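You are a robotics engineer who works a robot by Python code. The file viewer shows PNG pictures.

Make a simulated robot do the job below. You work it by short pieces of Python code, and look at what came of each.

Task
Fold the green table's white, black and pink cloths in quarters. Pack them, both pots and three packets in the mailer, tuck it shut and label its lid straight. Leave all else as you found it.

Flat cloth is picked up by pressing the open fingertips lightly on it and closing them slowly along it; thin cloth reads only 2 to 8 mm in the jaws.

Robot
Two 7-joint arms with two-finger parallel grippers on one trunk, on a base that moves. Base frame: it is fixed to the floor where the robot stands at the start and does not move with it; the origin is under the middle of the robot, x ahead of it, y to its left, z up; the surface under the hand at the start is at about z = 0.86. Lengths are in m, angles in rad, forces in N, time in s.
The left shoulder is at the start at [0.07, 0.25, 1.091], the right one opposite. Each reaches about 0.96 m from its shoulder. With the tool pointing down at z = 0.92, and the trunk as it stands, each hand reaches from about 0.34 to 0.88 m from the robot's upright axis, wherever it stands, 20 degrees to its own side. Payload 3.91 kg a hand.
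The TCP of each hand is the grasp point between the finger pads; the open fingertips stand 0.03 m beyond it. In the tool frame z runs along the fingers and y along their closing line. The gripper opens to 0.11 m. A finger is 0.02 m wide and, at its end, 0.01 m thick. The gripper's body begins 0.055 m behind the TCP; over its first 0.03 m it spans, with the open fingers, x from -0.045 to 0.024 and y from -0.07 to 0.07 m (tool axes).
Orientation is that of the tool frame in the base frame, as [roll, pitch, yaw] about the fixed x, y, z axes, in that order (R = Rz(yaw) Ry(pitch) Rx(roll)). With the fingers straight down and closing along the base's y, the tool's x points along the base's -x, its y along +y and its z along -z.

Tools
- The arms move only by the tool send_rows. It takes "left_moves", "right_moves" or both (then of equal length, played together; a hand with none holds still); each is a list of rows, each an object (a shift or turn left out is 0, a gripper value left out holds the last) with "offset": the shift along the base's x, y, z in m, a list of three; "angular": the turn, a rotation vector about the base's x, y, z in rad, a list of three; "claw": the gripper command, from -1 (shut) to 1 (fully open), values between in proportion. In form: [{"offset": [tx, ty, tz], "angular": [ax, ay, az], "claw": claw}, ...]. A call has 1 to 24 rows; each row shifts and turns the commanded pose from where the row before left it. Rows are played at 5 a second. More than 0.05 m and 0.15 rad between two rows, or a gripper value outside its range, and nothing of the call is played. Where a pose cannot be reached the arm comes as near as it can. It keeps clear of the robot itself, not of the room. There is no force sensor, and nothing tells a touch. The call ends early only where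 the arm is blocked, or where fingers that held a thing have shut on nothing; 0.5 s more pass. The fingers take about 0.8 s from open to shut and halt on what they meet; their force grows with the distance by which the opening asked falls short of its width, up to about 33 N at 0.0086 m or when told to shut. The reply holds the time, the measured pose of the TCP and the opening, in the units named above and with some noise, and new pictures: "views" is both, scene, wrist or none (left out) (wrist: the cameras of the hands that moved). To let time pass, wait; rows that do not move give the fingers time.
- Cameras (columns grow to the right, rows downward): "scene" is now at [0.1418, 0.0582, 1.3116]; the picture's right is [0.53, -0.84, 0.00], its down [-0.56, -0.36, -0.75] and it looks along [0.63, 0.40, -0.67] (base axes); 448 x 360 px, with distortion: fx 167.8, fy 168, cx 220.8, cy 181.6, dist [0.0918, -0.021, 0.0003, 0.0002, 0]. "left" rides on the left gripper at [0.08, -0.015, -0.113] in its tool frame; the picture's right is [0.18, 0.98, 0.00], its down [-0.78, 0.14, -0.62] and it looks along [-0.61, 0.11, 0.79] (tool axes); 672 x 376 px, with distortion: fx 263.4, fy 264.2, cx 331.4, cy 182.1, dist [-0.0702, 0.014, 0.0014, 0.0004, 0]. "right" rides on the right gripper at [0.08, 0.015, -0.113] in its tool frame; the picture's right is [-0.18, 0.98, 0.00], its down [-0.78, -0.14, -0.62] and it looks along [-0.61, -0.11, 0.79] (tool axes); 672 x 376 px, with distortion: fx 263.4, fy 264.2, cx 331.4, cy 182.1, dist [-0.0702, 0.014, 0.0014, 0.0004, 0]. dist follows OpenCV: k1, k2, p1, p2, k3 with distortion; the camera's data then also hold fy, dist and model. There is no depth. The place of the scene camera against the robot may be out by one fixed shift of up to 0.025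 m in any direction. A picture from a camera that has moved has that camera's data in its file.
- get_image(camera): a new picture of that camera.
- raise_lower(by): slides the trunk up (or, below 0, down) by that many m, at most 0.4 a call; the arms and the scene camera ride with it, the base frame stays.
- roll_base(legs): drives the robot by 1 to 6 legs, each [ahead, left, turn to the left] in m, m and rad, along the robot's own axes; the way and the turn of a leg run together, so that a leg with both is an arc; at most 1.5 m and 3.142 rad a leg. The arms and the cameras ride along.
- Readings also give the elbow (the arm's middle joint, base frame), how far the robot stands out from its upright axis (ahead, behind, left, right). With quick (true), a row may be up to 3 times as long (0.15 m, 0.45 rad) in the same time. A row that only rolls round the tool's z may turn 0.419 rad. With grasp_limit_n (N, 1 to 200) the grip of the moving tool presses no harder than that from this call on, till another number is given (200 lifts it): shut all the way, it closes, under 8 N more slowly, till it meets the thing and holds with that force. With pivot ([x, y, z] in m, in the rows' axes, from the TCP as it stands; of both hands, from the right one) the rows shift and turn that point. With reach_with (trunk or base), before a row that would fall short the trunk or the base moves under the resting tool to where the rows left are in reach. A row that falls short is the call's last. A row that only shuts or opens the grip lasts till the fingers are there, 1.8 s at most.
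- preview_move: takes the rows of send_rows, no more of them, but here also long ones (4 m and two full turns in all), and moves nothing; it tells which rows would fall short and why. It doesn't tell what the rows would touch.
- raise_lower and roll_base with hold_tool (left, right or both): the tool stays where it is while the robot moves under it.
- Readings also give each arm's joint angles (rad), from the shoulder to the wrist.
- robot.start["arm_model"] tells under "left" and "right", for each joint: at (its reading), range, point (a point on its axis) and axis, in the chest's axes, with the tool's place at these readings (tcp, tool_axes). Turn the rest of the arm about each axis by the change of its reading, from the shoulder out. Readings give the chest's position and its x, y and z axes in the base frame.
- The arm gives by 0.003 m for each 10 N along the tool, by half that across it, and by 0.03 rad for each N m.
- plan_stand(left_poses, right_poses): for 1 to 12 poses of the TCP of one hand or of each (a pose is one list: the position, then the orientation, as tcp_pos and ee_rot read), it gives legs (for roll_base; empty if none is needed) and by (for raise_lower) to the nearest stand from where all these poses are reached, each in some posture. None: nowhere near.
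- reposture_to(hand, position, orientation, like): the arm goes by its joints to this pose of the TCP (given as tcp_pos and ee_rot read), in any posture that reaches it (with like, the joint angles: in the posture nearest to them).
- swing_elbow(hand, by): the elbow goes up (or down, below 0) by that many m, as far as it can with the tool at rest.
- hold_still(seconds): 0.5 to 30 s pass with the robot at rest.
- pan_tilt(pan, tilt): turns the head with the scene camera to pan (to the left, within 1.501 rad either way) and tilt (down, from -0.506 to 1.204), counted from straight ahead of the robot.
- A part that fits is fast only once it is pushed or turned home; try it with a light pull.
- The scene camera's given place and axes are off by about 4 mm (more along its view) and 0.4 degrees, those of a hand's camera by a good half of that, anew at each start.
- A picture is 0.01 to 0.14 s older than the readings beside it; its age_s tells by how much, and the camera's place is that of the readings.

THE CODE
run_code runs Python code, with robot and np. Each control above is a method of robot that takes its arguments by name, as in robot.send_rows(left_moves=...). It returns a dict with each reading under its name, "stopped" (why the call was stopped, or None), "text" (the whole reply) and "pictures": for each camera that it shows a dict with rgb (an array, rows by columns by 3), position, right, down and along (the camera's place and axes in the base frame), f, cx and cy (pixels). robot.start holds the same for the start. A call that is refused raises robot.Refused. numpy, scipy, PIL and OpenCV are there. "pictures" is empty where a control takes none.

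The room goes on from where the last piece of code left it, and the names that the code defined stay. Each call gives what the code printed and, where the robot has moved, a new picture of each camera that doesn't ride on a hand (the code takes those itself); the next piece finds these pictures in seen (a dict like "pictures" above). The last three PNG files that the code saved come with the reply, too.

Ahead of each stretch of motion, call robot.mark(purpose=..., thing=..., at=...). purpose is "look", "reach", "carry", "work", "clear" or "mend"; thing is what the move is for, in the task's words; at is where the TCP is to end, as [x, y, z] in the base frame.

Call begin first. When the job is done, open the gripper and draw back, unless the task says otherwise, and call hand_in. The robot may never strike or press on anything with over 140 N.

Request:
begin()

```text
The code runs in /workdir/runs/start0.
clock: 0.0
left_tcp_pos: [0.4163, 0.4798, 1.0808]
left_ee_rot: [-3.135, 0.003, 3.139]
left_grip_width: 0.1099
left_joint angles: [0.087, 1.873, 0.215, 2.002, 1.976, -1.702, 0.475]
left_elbow: [0.079, 0.631, 1.215]
right_tcp_pos: [0.5305, 0.0966, 1.0647]
right_ee_rot: [-3.14, -0.005, 3.14]
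right_grip_width: 0.1099
right_joint angles: [1.873, 0.089, -1.511, 1.478, -1.278, 1.681, -1.724]
right_elbow: [0.4522, -0.2649, 1.2111]
trunk travel left (down, up): [-0.526, 0.414]
robot x, y, heading: [-0.0002, -0.0004, 0.0]
stands out: [0.57, 0.29, 0.71, 0.32]
chest position: [0.0035, 0.0023, 1.0903]
chest axes: [[1.0, 0.0, -0.0032], [0.0, 1.0, -0.002], [0.0032, 0.002, 1.0]]
head pan, tilt: [0.564, 0.724]
at 0 s; pictures: scene
```

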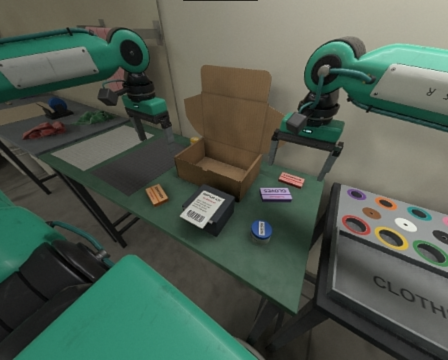

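```python
import numpy as np, cv2, json
from PIL import Image
print(robot.start.keys())
print(robot.start['text'])
print(robot.start['arm_model'])
def save(p,name,s=1):
    im=Image.fromarray(p['rgb'])
    if s!=1: im=im.resize((int(im.width*s),int(im.height*s)),Image.LANCZOS)
    im.save(name)
for c in ['scene','left','right']:
    r=robot.get_image(camera=c)
    p=r['pictures'][c]
    print(c,{k:v for k,v in p.items() if k!='rgb'})
    save(p,c+'.png',3 if c=='scene' else 2)
```

```text
dict_keys(['stopped', 'text', 'clock', 'left_tcp_pos', 'left_ee_rot', 'left_grip_width', 'left_joint angles', 'left_elbow', 'right_tcp_pos', 'right_ee_rot', 'right_grip_width', 'right_joint angles', 'right_elbow', 'trunk travel left (down, up)', 'robot x, y, heading', 'stands out', 'chest position', 'chest axes', 'head pan, tilt', 'pictures', 'arm_model'])
clock: 0.0
left_tcp_pos: [0.4163, 0.4798, 1.0808]
left_ee_rot: [-3.135, 0.003, 3.139]
left_grip_width: 0.1099
left_joint angles: [0.087, 1.873, 0.215, 2.002, 1.976, -1.702, 0.475]
left_elbow: [0.079, 0.631, 1.215]
right_tcp_pos: [0.5305, 0.0966, 1.0647]
right_ee_rot: [-3.14, -0.005, 3.14]
right_grip_width: 0.1099
right_joint angles: [1.873, 0.089, -1.511, 1.478, -1.278, 1.681, -1.724]
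right_elbow: [0.4522, -0.2649, 1.2111]
trunk travel left (down, up): [-0.526, 0.414]
robot x, y, heading: [-0.0002, -0.0004, 0.0]
stands out: [0.57, 0.29, 0.71, 0.32]
chest position: [0.0035, 0.0023, 1.0903]
chest axes: [[1.0, 0.0, -0.0032], [0.0, 1.0, -0.002], [0.0032, 0.002, 1.0]]
head pan, tilt: [0.564, 0.724]
{'left': {'at': [0.08674, 1.87239, 0.21485, 2.00224, 1.97519, -1.70082, 0.4756], 'range': [[-1.15192, 2.96706], [-0.40143, 2.56563], [-2.56563, 2.56563], [0.03491, 2.51327], [-2.86234, 2.86234], [-2.00713, 2.00713], [-3.00197, 3.00197]], 'point': [[0.0665, 0.1722, 0.0009], [0.0665, 0.2478, 0.0011], [0.0633, 0.3623, 0.0368], [0.0749, 0.6282, 0.126], [0.1864, 0.5909, 0.1503], [0.4074, 0.4759, 0.1854], [0.408, 0.4757, 0.1304]], 'axis': [[0.0, -1.0, -0.002], [0.996, -0.0002, 0.0898], [0.0267, -0.9542, -0.2979], [0.2961, 0.2921, -0.9094], [-0.8785, 0.4571, -0.1392], [-0.4613, -0.8873, -0.0025], [-0.0096, 0.0022, 1.0]], 'slides': [False, False, False, False, False, False, False], 'tcp': [0.4093, 0.4755, -0.0046], 'tool_axes': [[-0.9999, 0.0038, -0.0096], [0.0039, 1.0, -0.0022], [0.0096, -0.0022, -1.0]]}, 'right': {'at': [1.87187, 0.08831, -1.51093, 1.47882, -1.27706, 1.68075, -1.72351], 'range': [[-1.15192, 2.96706], [-0.40143, 2.56563], [-2.56563, 2.56563], [0.03491, 2.51327], [-2.86234, 2.86234], [-2.00713, 2.00713], [-3.00197, 3.00197]], 'point': [[0.0665, -0.1766, 0.0002], [0.0665, -0.2522, 0.0], [0.1805, -0.2629, 0.0358], [0.448, -0.2678, 0.1211], [0.4849, -0.1552, 0.1402], [0.5234, 0.0918, 0.1685], [0.5235, 0.092, 0.1135]], 'axis': [[0.0, -1.0, -0.002], [0.2996, 0.0019, -0.9541], [0.9503, -0.0888, 0.2983], [-0.3041, -0.0616, 0.9506], [0.153, 0.9818, 0.1126], [-0.988, 0.1542, -0.0016], [0.002, 0.0025, -1.0]], 'slides': [False, False, False, False, False, False, False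], 'tcp': [0.5238, 0.0923, -0.0215], 'tool_axes': [[-1.0, 0.002, -0.002], [0.002, 1.0, 0.0025], [0.002, 0.0025, -1.0]]}}
scene {'position': array([0.1418, 0.0582, 1.3116]), 'right': array([ 0.5349, -0.8449,  0.    ]), 'down': array([-0.562 , -0.3558, -0.7467]), 'along': array([ 0.6309,  0.3994, -0.6652]), 'f': 167.8, 'cx': 220.8, 'cy': 181.6, 'fy': 168.0, 'dist': array([ 0.0918, -0.021 ,  0.0003,  0.0002,  0.    ]), 'model': 'radial', 'age_s': 0.131}
left {'position': array([0.3361, 0.466 , 1.1928]), 'right': array([-0.1741,  0.9848, -0.0054]), 'down': array([0.7745, 0.1404, 0.6168]), 'along': array([ 0.6082,  0.1032, -0.7871]), 'f': 263.4, 'cx': 331.4, 'cy': 182.1, 'fy': 264.2, 'dist': array([-0.0702,  0.014 ,  0.0014,  0.0004,  0.    ]), 'model': 'radial', 'age_s': 0.109}
right {'position': array([0.4512, 0.112 , 1.1782]), 'right': array([ 0.1804,  0.9836, -0.0012]), 'down': array([ 0.7782, -0.142 ,  0.6117]), 'along': array([ 0.6015, -0.1112, -0.7911]), 'f': 263.4, 'cx': 331.4, 'cy': 182.1, 'fy': 264.2, 'dist': array([-0.0702,  0.014 ,  0.0014,  0.0004,  0.    ]), 'model': 'radial', 'age_s': 0.11}
at 0 s; pictures: scene.png, left.png, right.png
```

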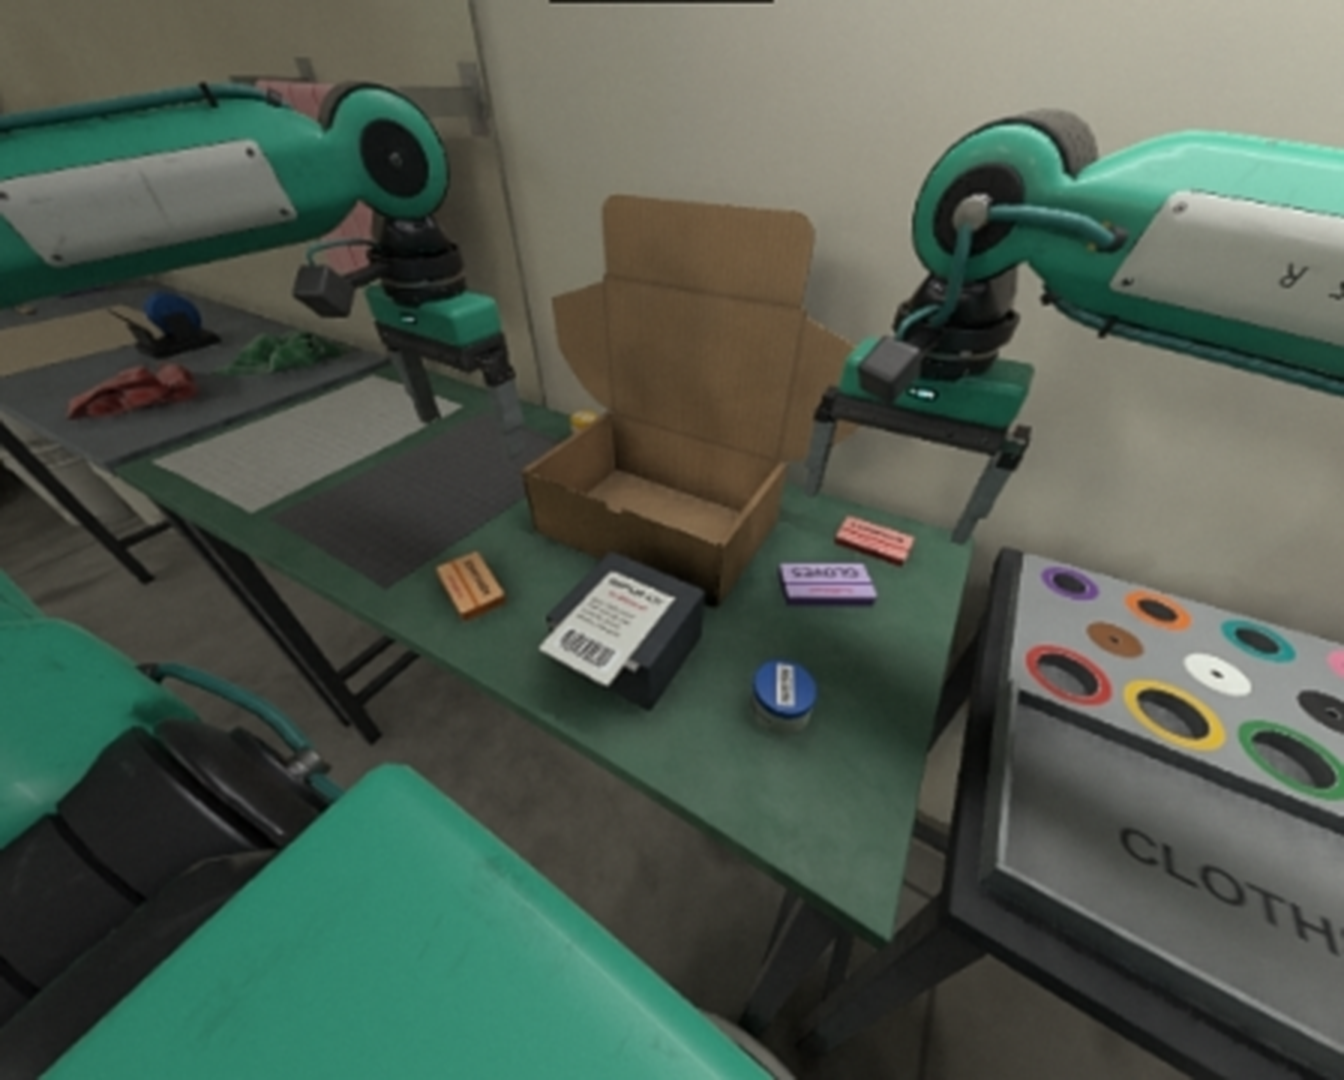

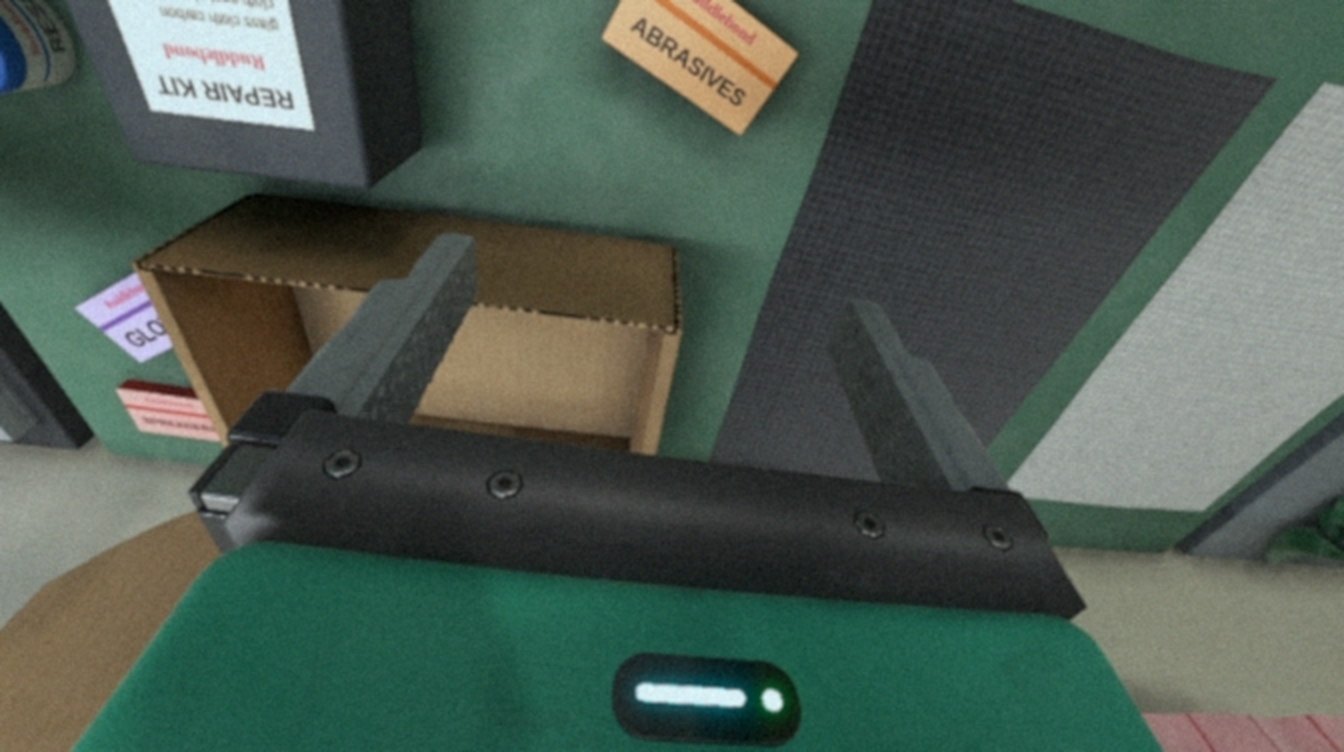

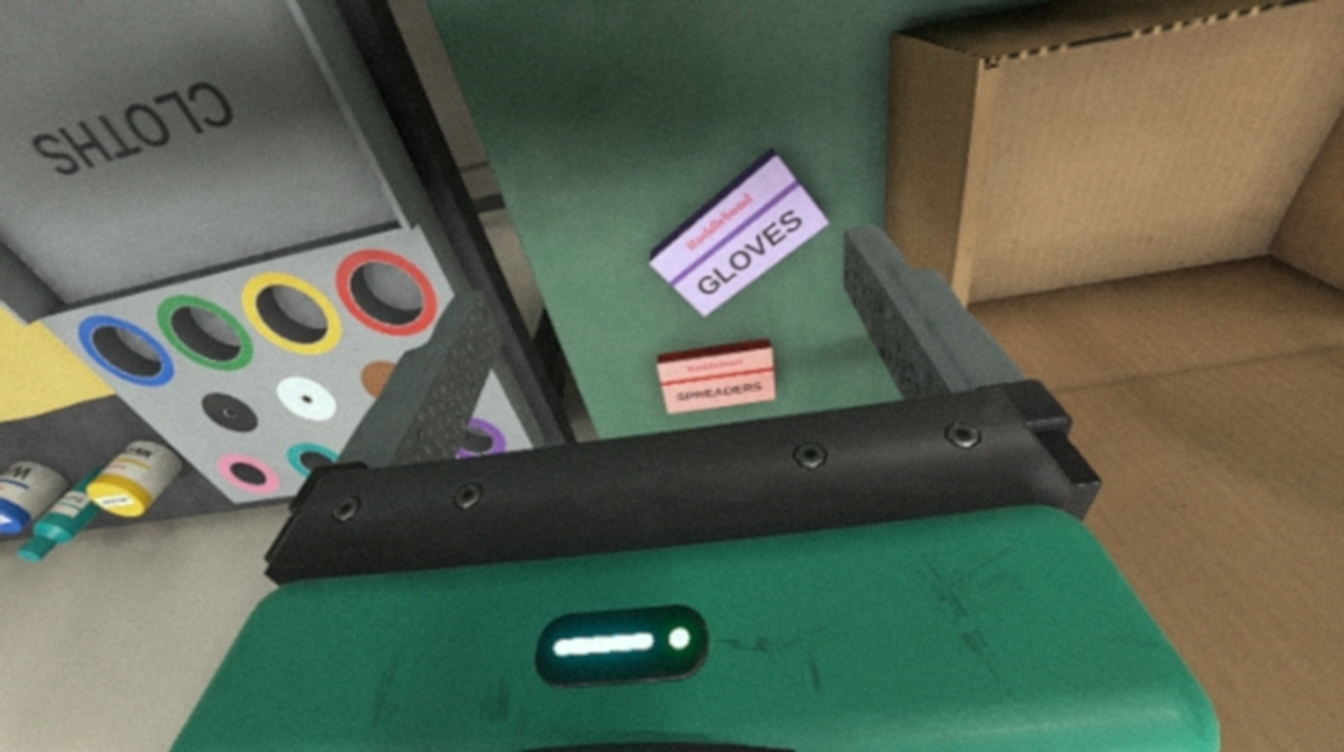

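```python
from scipy.spatial.transform import Rotation as Rot
def K(p): return np.array([[p['f'],0,p['cx']],[0,p.get('fy',p['f']),p['cy']],[0,0,1.]])
def RC(p): return np.stack([p['right'],p['down'],p['along']],1)
def ray(p,u,v):
    x=cv2.undistortPointsIter(np.array([[[u,v]]],float),K(p),np.array(p['dist'],float),None,None,(3,100,1e-9))[0,0]
    d=RC(p)@np.array([x[0],x[1],1.]); return d/np.linalg.norm(d)
def onz(p,u,v,z):
    d=ray(p,u,v); o=np.array(p['position']); return o+d*(z-o[2])/d[2]
def onplane(p,u,v,n,pt):
    d=ray(p,u,v); o=np.array(p['position']); n=np.array(n,float); return o+d*((np.array(pt)-o)@n)/(d@n)
def proj(p,P):
    P=np.atleast_2d(np.array(P,float)); q=(P-p['position'])@RC(p)
    x=q[:,0]/q[:,2]; y=q[:,1]/q[:,2]; k1,k2,p1,p2,k3=p['dist']; r2=x*x+y*y
    s=1+k1*r2+k2*r2**2+k3*r2**3
    xd=x*s+2*p1*x*y+p2*(r2+2*x*x); yd=y*s+p1*(r2+2*y*y)+2*p2*x*y
    return np.stack([xd*p['f']+p['cx'],yd*p.get('fy',p['f'])+p['cy']],1)
def tri(*obs):
    A=np.zeros((3,3));b=np.zeros(3);L=[]
    for p,u,v in obs:
        d=ray(p,u,v);M=np.eye(3)-np.outer(d,d);A+=M;b+=M@p['position'];L.append((M,p['position']))
    X=np.linalg.solve(A,b); return X,[float(np.linalg.norm(M@(X-o))) for M,o in L]
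PICS={}
def snap(c,name=None,n=1):
    ps=[robot.get_image(camera=c)['pictures'][c] for i in range(n)]
    p=dict(ps[-1]); p['rgb']=np.mean([q['rgb'].astype(float) for q in ps],0).round().astype(np.uint8)
    for k in ['position','right','down','along']: p[k]=np.mean([q[k] for q in ps],0)
    if name: PICS[name]=p
    return p
def crop(p,name,u0,v0,u1,v1,s=4,gamma=1,grid=20,pts=None):
    im=p['rgb'][v0:v1,u0:u1]
    if gamma!=1: im=(255*(im/255.)**gamma).astype(np.uint8)
    im=cv2.resize(im,None,fx=s,fy=s,interpolation=cv2.INTER_CUBIC)
    if grid:
        for u in range((u0//grid+1)*grid,u1,grid):
            x=int((u-u0+.5)*s); cv2.line(im,(x,0),(x,8),(255,255,0),1); cv2.putText(im,str(u),(x-12,20),0,0.4,(255,255,0),1)
        for v in range((v0//grid+1)*grid,v1,grid):
            y=int((v-v0+.5)*s); cv2.line(im,(0,y),(8,y),(255,255,0),1); cv2.putText(im,str(v),(10,y+4),0,0.4,(255,255,0),1)
    if pts is not None:
        for u,v in proj(p,pts):
            if np.isfinite(u) and abs(u)<5000 and abs(v)<5000: cv2.circle(im,(int((u-u0+.5)*s),int((v-v0+.5)*s)),3,(255,0,0),-1)
    Image.fromarray(im).save(name)
def ortho(p,name,x0,x1,y0,y1,z,res=0.001,gamma=1,g=0.05):
    xs=np.arange(x1,x0,-res); ys=np.arange(y1,y0,-res)
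    X,Y=np.meshgrid(xs,ys,indexing='ij'); P=np.stack([X.ravel(),Y.ravel(),np.full(X.size,z)],1)
    uv=proj(p,P); q=(P-p['position'])@RC(p); bad=(q[:,2]<=0)|(np.hypot(q[:,0],q[:,1])/np.maximum(q[:,2],1e-6)>1.9); uv[bad]=-10
    uv=uv.reshape(X.shape+(2,)).astype(np.float32)
    im=cv2.remap(p['rgb'],uv[...,0],uv[...,1],cv2.INTER_CUBIC)
    if gamma!=1: im=(255*(im/255.)**gamma).astype(np.uint8)
    raw=im.copy()
    for x in np.arange(np.ceil(x0/g)*g,x1,g):
        r=int(round((x1-x)/res)); cv2.putText(im,'%.2f'%x,(2,r+4),0,0.4,(255,255,0),1)
        for y in np.arange(np.ceil(y0/g)*g,y1,g):
            c=int(round((y1-y)/res)); cv2.drawMarker(im,(c,r),(255,255,0),0,5,1)
    for y in np.arange(np.ceil(y0/g)*g,y1,g):
        c=int(round((y1-y)/res)); cv2.putText(im,'%.2f'%y,(c-14,12),0,0.4,(255,255,0),1)
    if name: Image.fromarray(im).save(name)
    return raw
s0=snap('scene','s0',6); l0=snap('left','l0',4); r0=snap('right','r0',4)
robot.mark(purpose='look',thing='pink cloth',at=[0.4163,0.4798,1.0808])
r=robot.pan_tilt(pan=1.0,tilt=0.4)
s1=snap('scene','s1',6)
save(s1,'s1.png',3)
ortho(s0,'o0.png',0.2,0.95,-0.1,1.3,0.86,0.0012)
```

```text
at 1 s; pictures: scene, s1.png, o0.png
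```

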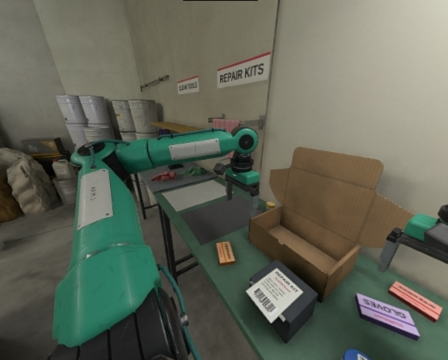

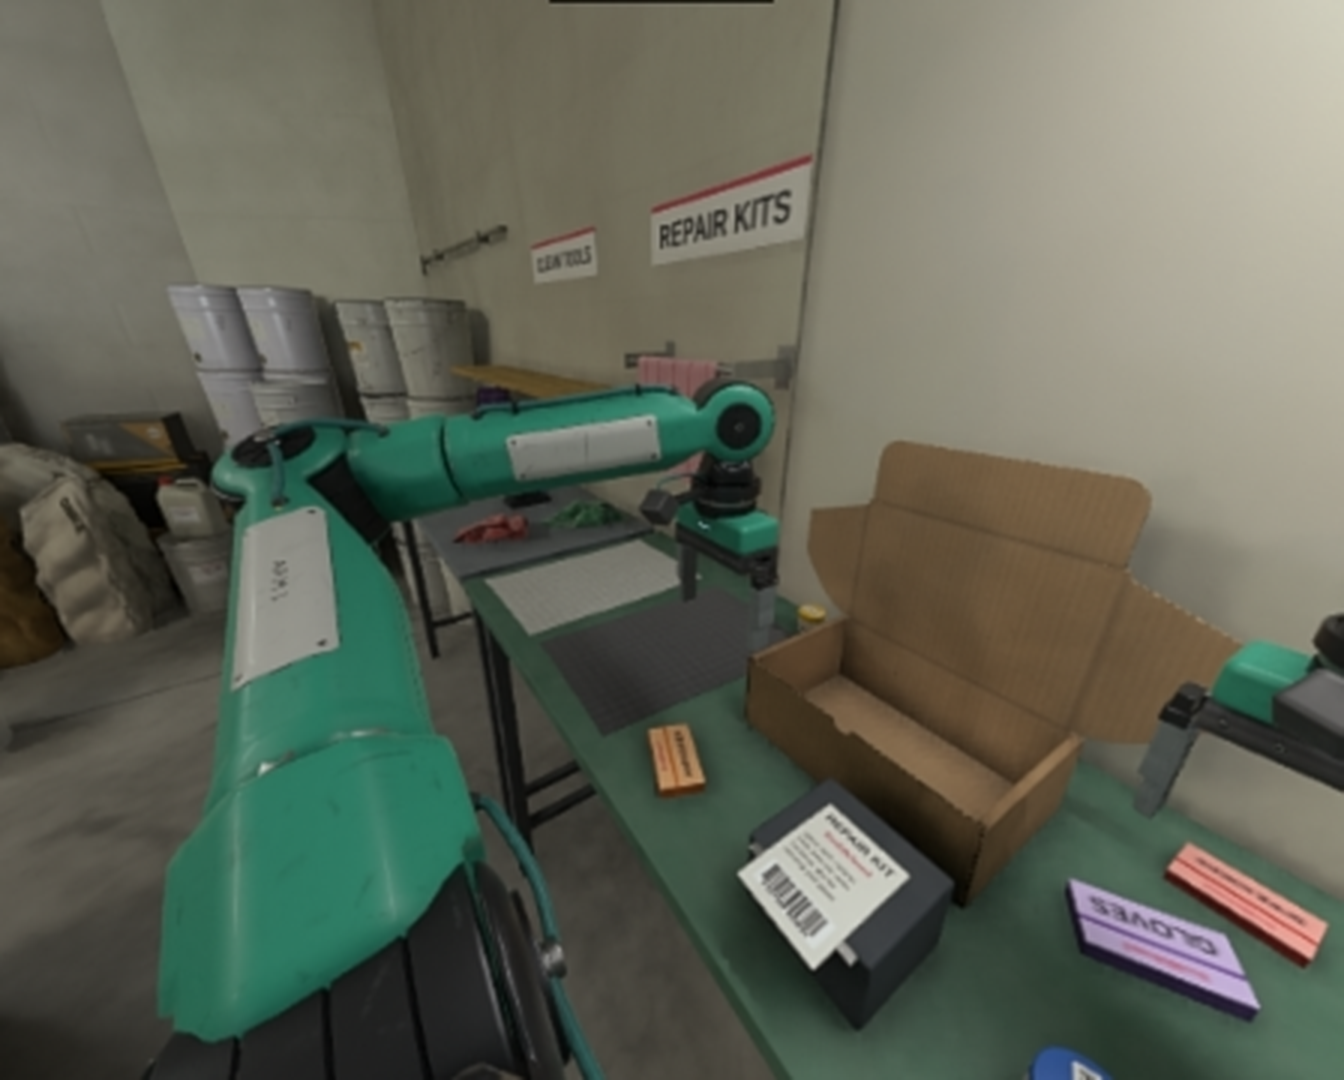

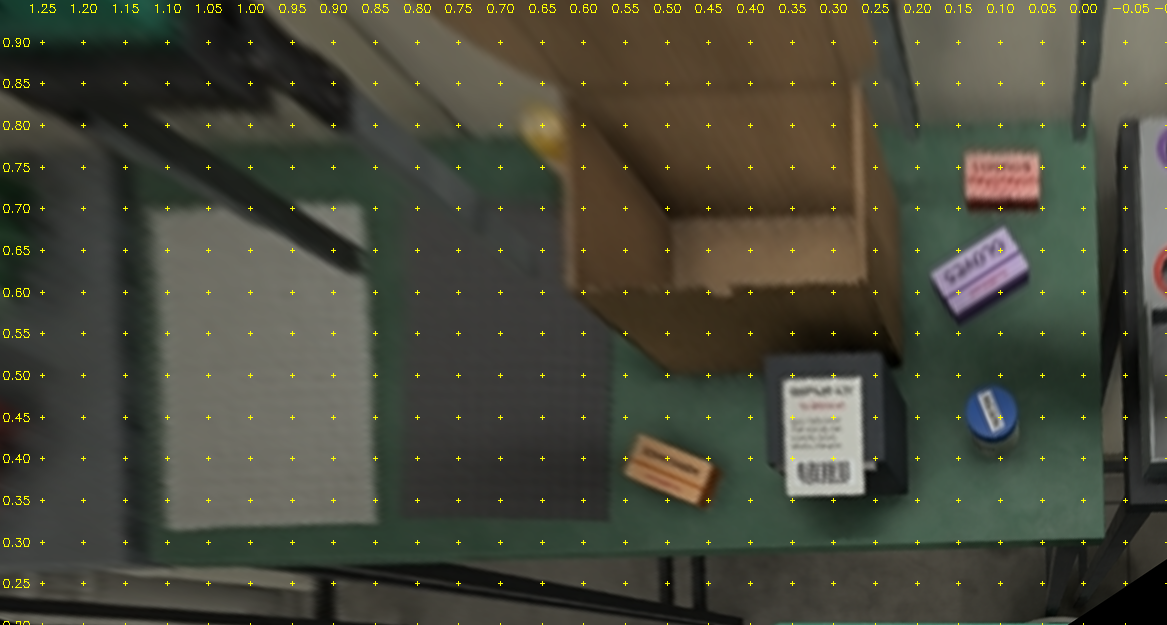

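```python
print({k:v for k,v in s1.items() if k!='rgb'})
crop(s1,'a.png',190,100,290,230,9,0.8,10)
ortho(l0,'b.png',0.25,0.85,0.0,1.2,0.86,0.001,0.8)
ortho(r0,'c.png',0.35,0.85,-0.1,0.6,0.86,0.0007,0.8)
```

```text
{'position': array([0.1173, 0.1011, 1.3476]), 'right': array([ 0.8421, -0.5393, -0.0016]), 'down': array([-0.2132, -0.3302, -0.9195]), 'along': array([ 0.4954,  0.7747, -0.393 ]), 'f': 167.8, 'cx': 220.8, 'cy': 181.6, 'fy': 168.0, 'dist': array([ 0.0918, -0.021 ,  0.0003,  0.0002,  0.    ]), 'model': 'radial', 'age_s': 0.119}
at 1 s; pictures: a.png, b.png, c.png
```

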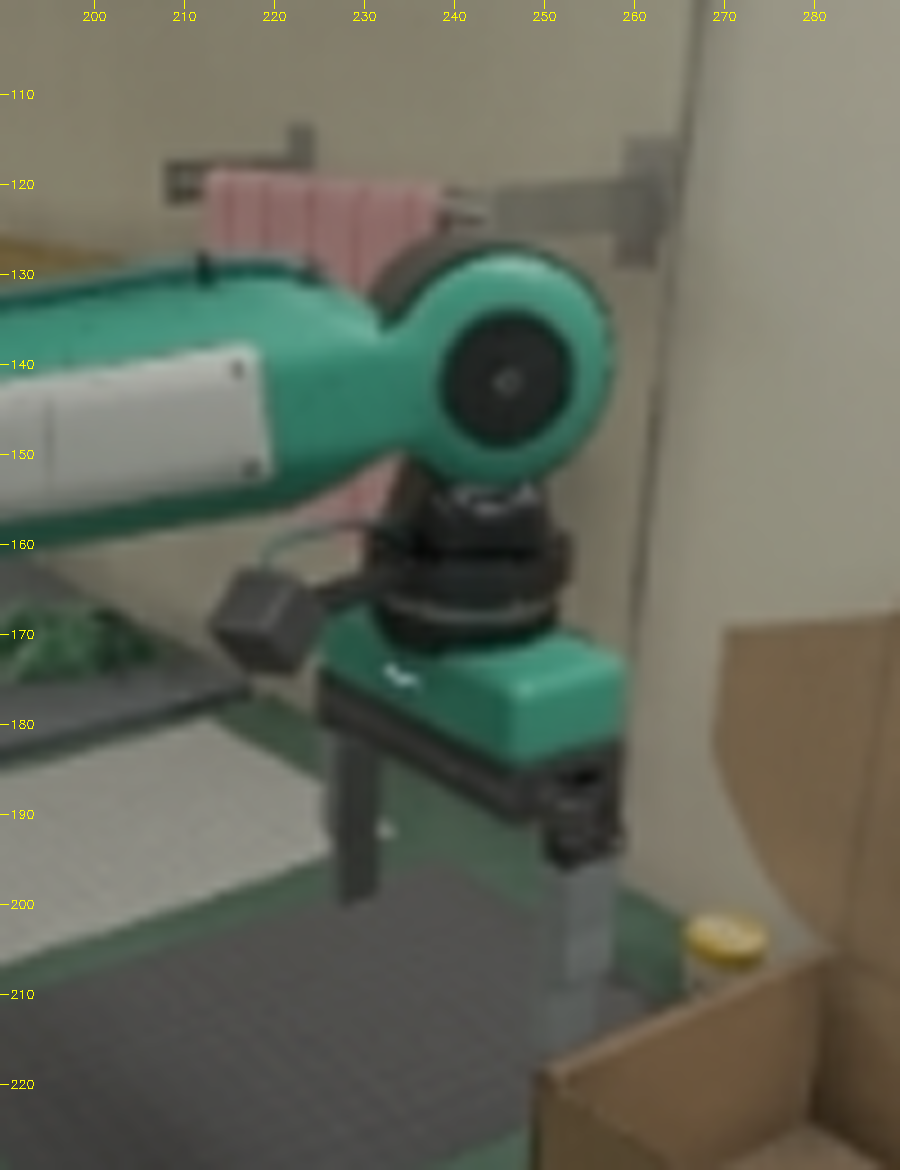

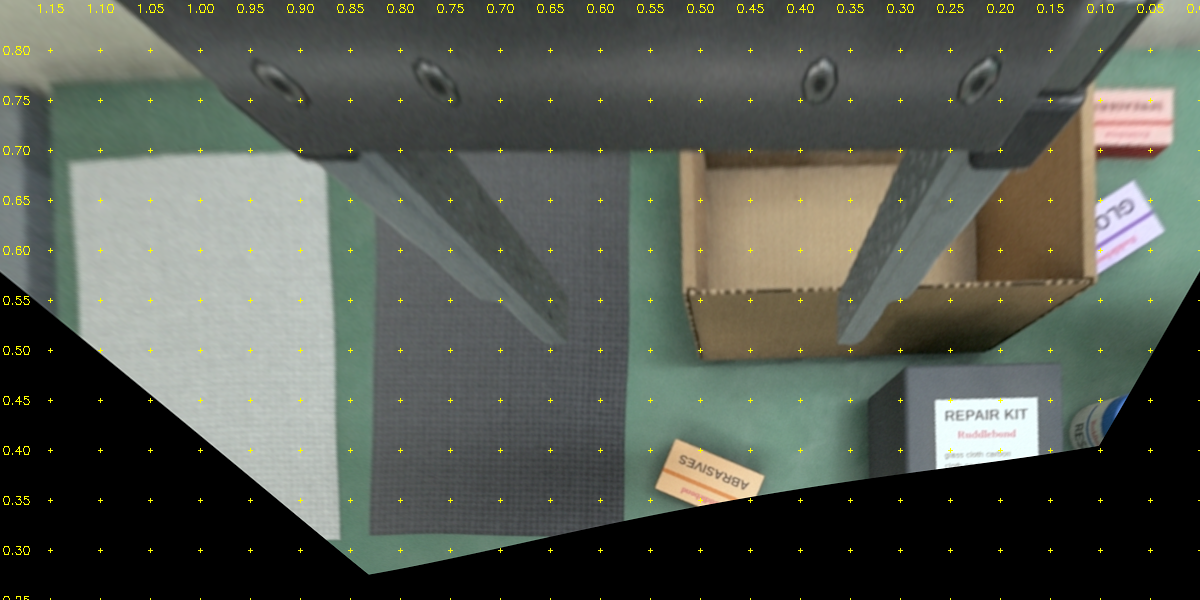

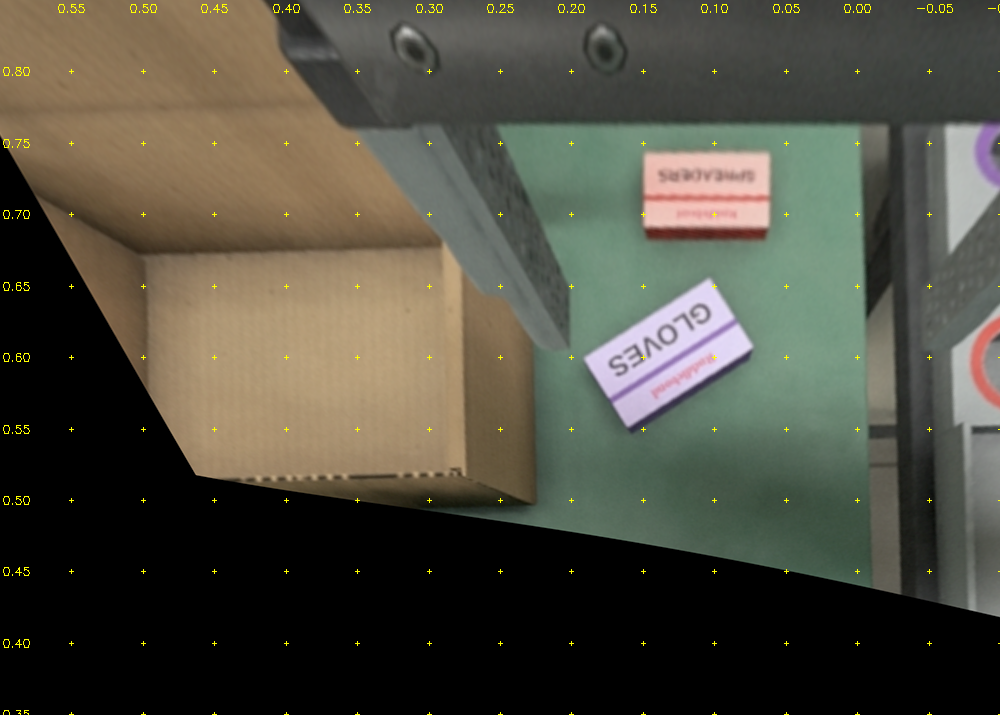

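```python
crop(s1,'a.png',240,135,430,320,6,0.7,10)
crop(s0,'b.png',165,55,315,215,7,0.7,10)
crop(l0,'c.png',20,0,400,250,3,0.7,20)
```

```text
at 1 s; pictures: a.png, b.png, c.png
```

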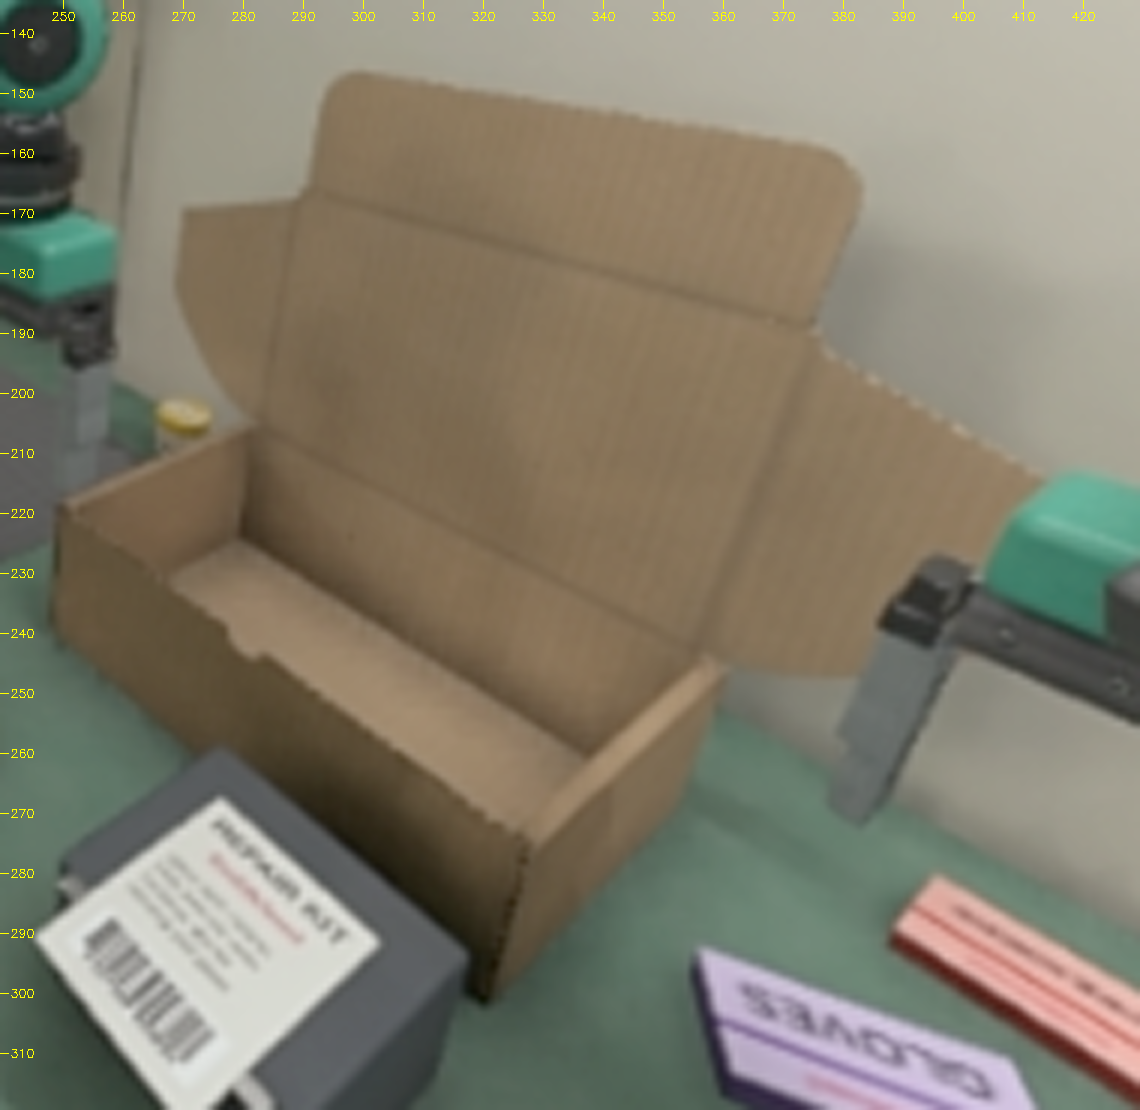

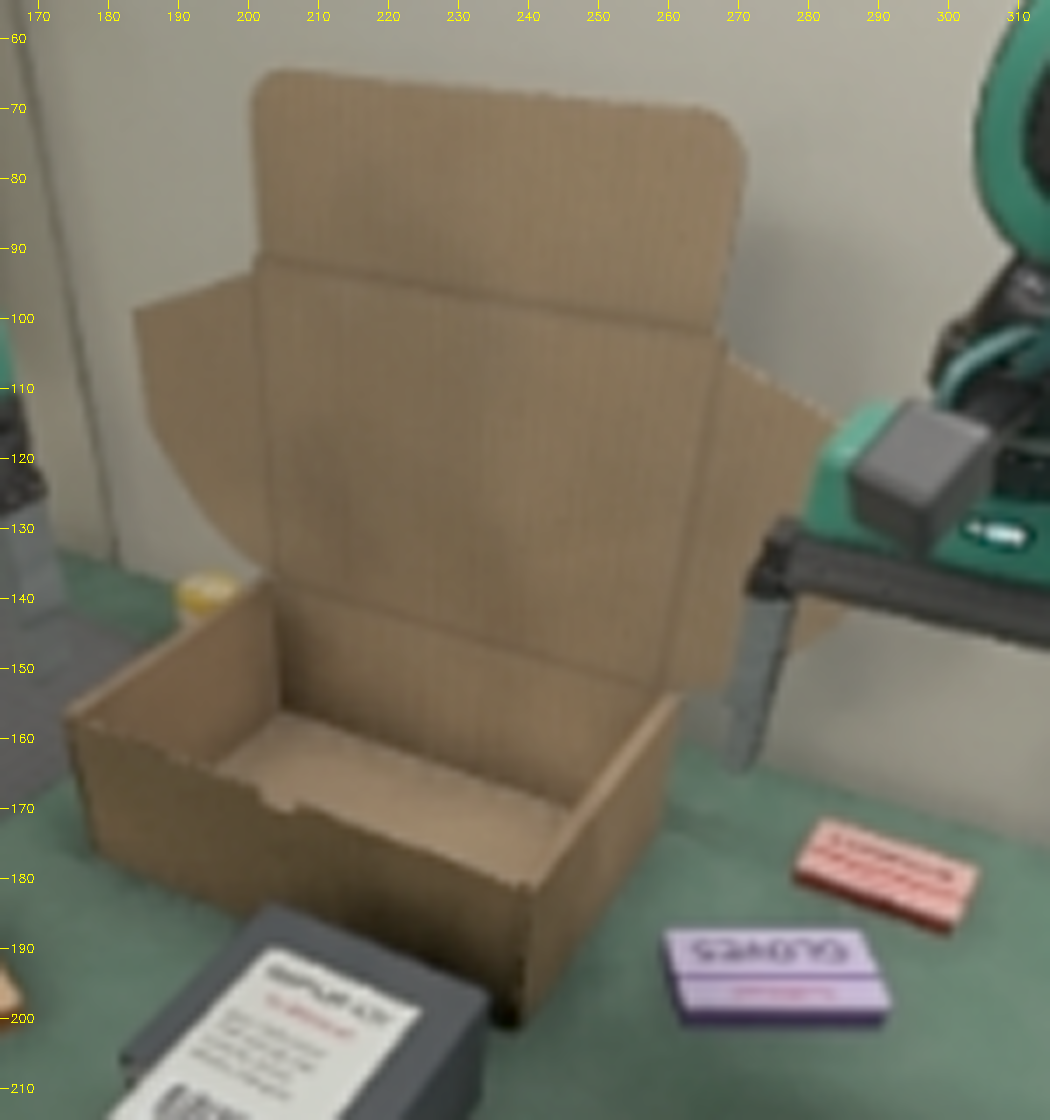

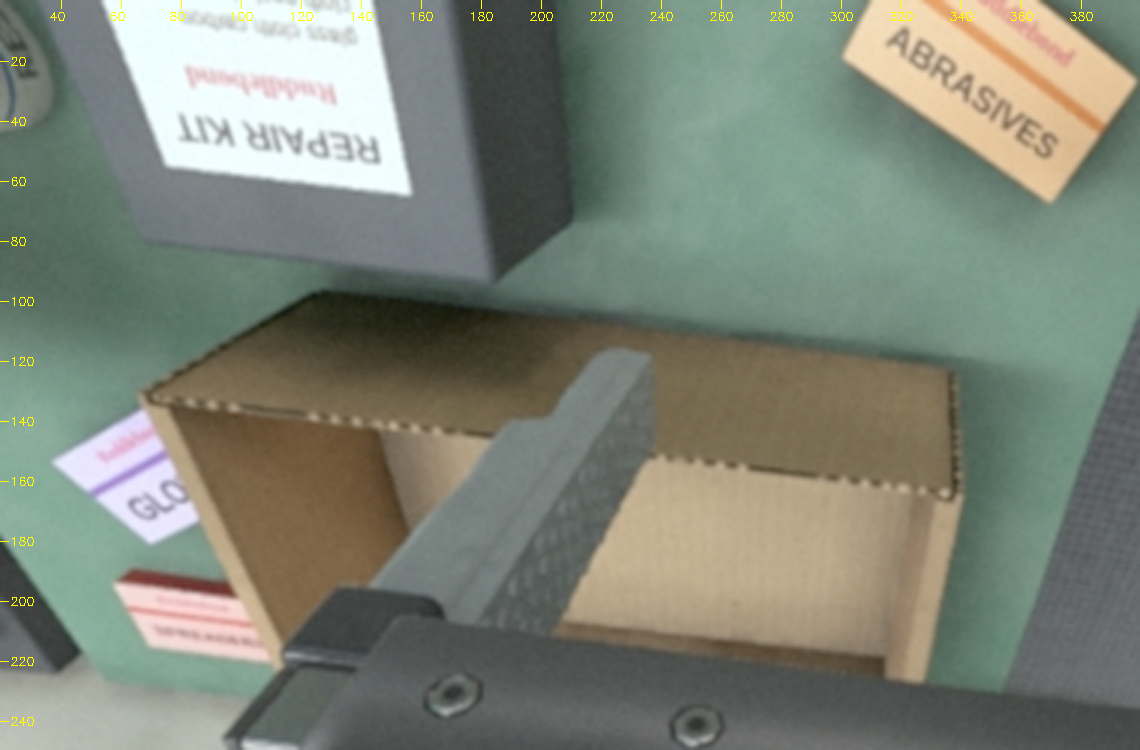

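```python
from scipy.optimize import least_squares
np.set_printoptions(precision=4,suppress=True,linewidth=160)
F={'frt':{'l0':(66.2,131.8),'r0':(488.5,28.5),'s0':(240.6,181.4),'s1':(328.3,275.3)},
'frb':{'l0':(124.5,96.5),'r0':(445.5,16),'s0':(238.4,201.6),'s1':(320.7,302.2)},
'flt':{'l0':(340.5,163.8),'s0':(174.1,156.6),'s1':(249,218.7)},
'g1':{'l0':(37.2,153.5),'r0':(324.5,131),'s0':(291.8,198.5)},
'g2':{'l0':(69.5,180.8),'r0':(352,157.5),'s0':(287.5,187.5)},
'lab1':{'l0':(156.8,64.8),'s0':(203.1,189.8),'s1':(276.3,267.3)},
'lab2':{'l0':(74.5,54.8),'s0':(224.5,198.8),'s1':(303,291.5)},
'blk_nl':{'l0':(638.5,39),'s0':(89.5,172.5),'s1':(179.7,215)},
'wh_fl':{'l0':(602,255),'s0':(125,124.5),'s1':(213,179.6)},
'inbl':{'r0':(636,127.5),'s0':(204.8,156.5),'s1':(279.8,224.3)},
'spr':{'l0':(57.5,193.5),'r0':(328,179.5),'s0':(300.7,186.3)},
}
for k,f in F.items():
    if 'l0' in f and 'r0' in f: print(k,tri(*[(PICS[c],*f[c]) for c in ['l0','r0']]))
def adj(p,sh,rv):
    q=dict(p); q['position']=p['position']+sh; R=RC(p)@Rot.from_rotvec(rv).as_matrix()
    q['right'],q['down'],q['along']=R.T; return q
keys=list(F); X0=np.array([tri(*[(PICS[c],*F[k][c]) for c in F[k]])[0] for k in keys])
def res(x):
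    P={'s0':adj(s0,x[:3],x[3:6]),'s1':adj(s1,x[:3],x[3:6]),'l0':adj(l0,x[6:9],x[9:12]),'r0':adj(r0,x[12:15],x[15:18])}
    X=x[18:].reshape(-1,3); r=[]
    for i,k in enumerate(keys):
        for c,uv in F[k].items(): r+=list((proj(P[c],X[i])[0]-uv)/0.6)
    r+=list(x[:3]/0.015)+list(x[3:6]/0.005)+list(x[6:9]/0.003)+list(x[9:12]/0.005)+list(x[12:15]/0.003)+list(x[15:18]/0.005)
    return np.array(r)
so=least_squares(res,np.r_[np.zeros(18),X0.ravel()],loss='soft_l1')
print(so.x[:18].reshape(-1,3)); print(so.fun.round(1))
for k,X in zip(keys,so.x[18:].reshape(-1,3)): print(k,X)
```

```text
frt (array([0.4948, 0.2195, 0.9661]), [0.00017596482542198738, 0.00017596482542207213])
frb (array([0.4946, 0.221 , 0.8717]), [0.0009388435959095052, 0.0009388435959093927])
g1 (array([0.5917, 0.0776, 0.8918]), [0.000206530290988591, 0.0002065302909886565])
g2 (array([0.6362, 0.1052, 0.8916]), [0.001335066924847894, 0.0013350669248479385])
spr (array([0.6701, 0.0679, 0.888 ]), [0.003001206512595485, 0.003001206512595612])
[[-0.0152 -0.0013  0.0028]
 [-0.0005 -0.007   0.0001]
 [ 0.0012  0.002  -0.006 ]
 [-0.      0.0054  0.0037]
 [-0.0007 -0.0019  0.005 ]
 [-0.0003 -0.0093 -0.0028]]
[-0.1 -0.   0.3  0.2 -0.5  0.1  0.3  1.3  0.   0.5 -0.  -0.3 -0.1  0.4  0.1  0.1  0.1 -0.  -0.7 -0.3  1.1  0.4  0.1  0.3 -0.4 -0.4 -0.2 -0.6  0.1  0.  -0.4
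 -0.1 -0.8 -0.6  0.1 -0.2  0.2 -0.8  0.2  0.1 -0.   0.1 -0.7 -0.2  0.1  0.4 -0.1 -0.   0.2  0.3 -0.4 -1.1 -0.   0.1 -0.4  0.4  0.5  0.1 -0.2 -0.2  0.3 -1.3
 -0.4 -0.3 -0.1 -1.4  0.3  1.2 -0.1  0.3 -1.  -0.1  0.2 -0.1 -1.4  0.   0.4  0.7 -2.  -0.   1.1  0.7 -0.2 -0.6  1.7 -0.1 -1.9 -0.6]
frt [0.4968 0.222  0.9573]
frb [0.4969 0.222  0.8599]
flt [0.4893 0.505  0.9563]
g1 [0.6015 0.0692 0.8733]
g2 [0.6477 0.0986 0.8742]
lab1 [0.4241 0.3172 0.9326]
lab2 [0.4261 0.2387 0.932 ]
blk_nl [0.315  0.8442 0.8481]
wh_fl [0.6945 1.1517 0.8508]
inbl [0.6759 0.5036 0.8582]
spr [0.6847 0.0581 0.8688]
at 1 s; pictures: none, as the robot has not moved
```

```python
AM=robot.start['arm_model']
def fk_all(h,q):
    m=AM[h]; R=np.eye(3); t=np.zeros(3); pts=[]; axs=[]
    for i in range(7):
        a=np.array(m['axis'][i]); a=a/np.linalg.norm(a); p=np.array(m['point'][i])
        pts.append(R@p+t); axs.append(R@a)
        Ri=Rot.from_rotvec(a*(q[i]-m['at'][i])).as_matrix(); ti=p-Ri@p
        t=R@ti+t; R=R@Ri
    Rt=Rot.from_matrix(np.array(m['tool_axes']).T).as_matrix()
    return R@np.array(m['tcp'])+t, R@Rt, np.array(pts), np.array(axs)
def ik(h,P,R,q0,chest,it=80,w=0.15):
    rg=np.array(AM[h]['range']); q=np.array(q0,float); mid=rg.mean(1); half=(rg[:,1]-rg[:,0])/2
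    P=np.array(P)-chest
    for k in range(it):
        p,Rr,pts,ax=fk_all(h,q)
        e=np.r_[P-p,0.3*Rot.from_matrix(R@Rr.T).as_rotvec()]
        J=np.vstack([np.cross(ax,p-pts).T,0.3*ax.T])
        Ji=J.T@np.linalg.inv(J@J.T+1e-4*np.eye(6))
        g=-w*((q-mid)/half)**7 if k<it-10 else np.zeros(7)
        dq=Ji@e+(np.eye(7)-Ji@J)@g
        dq*=min(1,0.3/max(1e-9,np.abs(dq).max()))
        q=np.clip(q+dq,rg[:,0],rg[:,1])
    return q,np.linalg.norm(e),np.minimum(q-rg[:,0],rg[:,1]-q).min(),pts[3]+chest
RD=np.diag([-1.,1,-1])
def Rz(a): return Rot.from_rotvec([0,0,a]).as_matrix()
def Ry(a): return Rot.from_rotvec([0,a,0]).as_matrix()
def Rx(a): return Rot.from_rotvec([a,0,0]).as_matrix()
D=np.pi/180
qL=robot.start['left_joint angles']; qR=robot.start['right_joint angles']
print(fk_all('left',qL)[0]+robot.start['chest position'])
for hz in [1.09,1.2,1.3]:
    ch=np.array([0,0,hz]); print('chest',hz)
    for P in [(0.40,0.26),(0.76,0.26),(0.40,0.02),(0.76,0.02),(0.40,-0.12),(0.76,-0.12),(0.4,-0.26)]:
        out=[]
        for yaw in [0,-90,90]:
            q,e,m,el=ik('left',[*P,0.89],Rz(yaw*D)@RD,qL,ch); out.append('%4d e%.3f m%.2f el%s'%(yaw,e,m,el.round(2)))
        print(P,' | '.join(out))
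print(robot.plan_stand(left_poses=[[0.33,1.1,0.89,np.pi,0,np.pi],[0.68,1.1,0.89,np.pi,0,np.pi],[0.33,0.82,0.89,np.pi,0,np.pi]],right_poses=[[0.33,0.88,0.89,np.pi,0,np.pi],[0.68,0.88,0.89,np.pi,0,np.pi],[0.33,0.58,0.89,np.pi,0,np.pi]])['text'])
```

```text
[0.4126 0.4778 1.086 ]
chest 1.09
(0.4, 0.26)    0 e0.000 m0.16 el[0.26 0.54 1.27] |  -90 e0.000 m0.16 el[0.26 0.54 1.27] |   90 e0.000 m0.16 el[0.26 0.53 1.29]
(0.76, 0.26)    0 e0.129 m0.00 el[0.39 0.45 1.22] |  -90 e0.129 m0.00 el[0.39 0.45 1.22] |   90 e0.130 m0.00 el[0.39 0.45 1.22]
(0.4, 0.02)    0 e0.111 m0.00 el[0.38 0.45 1.23] |  -90 e0.111 m0.00 el[0.38 0.45 1.23] |   90 e0.091 m0.00 el[0.38 0.45 1.23]
(0.76, 0.02)    0 e0.316 m0.00 el[0.39 0.45 1.22] |  -90 e0.316 m0.00 el[0.39 0.45 1.22] |   90 e0.316 m0.00 el[0.39 0.45 1.22]
(0.4, -0.12)    0 e0.276 m0.00 el[0.38 0.45 1.23] |  -90 e0.276 m0.00 el[0.38 0.45 1.23] |   90 e0.234 m0.00 el[0.38 0.45 1.23]
(0.76, -0.12)    0 e0.446 m0.00 el[0.39 0.45 1.23] |  -90 e0.446 m0.00 el[0.39 0.45 1.23] |   90 e0.446 m0.00 el[0.39 0.45 1.23]
(0.4, -0.26)    0 e0.437 m0.00 el[0.38 0.45 1.23] |  -90 e0.437 m0.00 el[0.38 0.45 1.23] |   90 e0.483 m0.00 el[0.29 0.45 1.36]
chest 1.2
(0.4, 0.26)    0 e0.000 m0.13 el[0.33 0.51 1.34] |  -90 e0.000 m0.13 el[0.33 0.51 1.34] |   90 e0.000 m0.06 el[0.33 0.52 1.33]
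(0.76, 0.26)    0 e0.202 m0.00 el[0.39 0.45 1.33] |  -90 e0.202 m0.00 el[0.39 0.45 1.33] |   90 e0.202 m0.00 el[0.39 0.45 1.33]
(0.4, 0.02)    0 e0.181 m0.00 el[0.39 0.45 1.33] |  -90 e0.181 m0.00 el[0.39 0.45 1.33] |   90 e0.180 m0.00 el[0.39 0.45 1.33]
(0.76, 0.02)    0 e0.364 m0.00 el[0.39 0.45 1.33] |  -90 e0.364 m0.00 el[0.39 0.45 1.33] |   90 e0.364 m0.00 el[0.39 0.45 1.33]
(0.4, -0.12)    0 e0.333 m0.00 el[0.39 0.45 1.33] |  -90 e0.333 m0.00 el[0.39 0.45 1.33] |   90 e0.456 m0.00 el[0.34 0.46 1.4 ]
(0.76, -0.12)    0 e0.485 m0.00 el[0.39 0.45 1.33] |  -90 e0.485 m0.00 el[0.39 0.45 1.33] |   90 e0.485 m0.00 el[0.39 0.45 1.33]
(0.4, -0.26)    0 e0.485 m0.00 el[0.38 0.45 1.34] |  -90 e0.485 m0.00 el[0.38 0.45 1.34] |   90 e0.577 m0.00 el[0.33 0.46 1.42]
chest 1.3
(0.4, 0.26)    0 e0.049 m0.00 el[0.38 0.46 1.42] |  -90 e0.049 m0.00 el[0.38 0.46 1.42] |   90 e0.097 m0.00 el[0.36 0.49 1.41]
(0.76, 0.26)    0 e0.289 m0.00 el[0.38 0.46 1.43] |  -90 e0.289 m0.00 el[0.38 0.46 1.43] |   90 e0.289 m0.00 el[0.38 0.46 1.43]
(0.4, 0.02)    0 e0.267 m0.00 el[0.39 0.45 1.43] |  -90 e0.267 m0.00 el[0.39 0.45 1.43] |   90 e0.290 m0.00 el[0.39 0.45 1.43]
(0.76, 0.02)    0 e0.428 m0.00 el[0.39 0.45 1.43] |  -90 e0.428 m0.00 el[0.39 0.45 1.43] |   90 e0.428 m0.00 el[0.39 0.45 1.43]
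(0.4, -0.12)    0 e0.404 m0.00 el[0.39 0.45 1.43] |  -90 e0.404 m0.00 el[0.39 0.45 1.43] |   90 e0.397 m0.00 el[0.39 0.45 1.43]
(0.76, -0.12)    0 e0.539 m0.00 el[0.39 0.45 1.43] |  -90 e0.539 m0.00 el[0.39 0.45 1.43] |   90 e0.539 m0.00 el[0.39 0.45 1.43]
(0.4, -0.26)    0 e0.546 m0.00 el[0.39 0.45 1.43] |  -90 e0.546 m0.00 el[0.39 0.45 1.43] |   90 e0.516 m0.00 el[0.38 0.45 1.44]
legs: [[0.225, 0.75, 0.0]]
by: 0.3
at 1 s; pictures: scene
```

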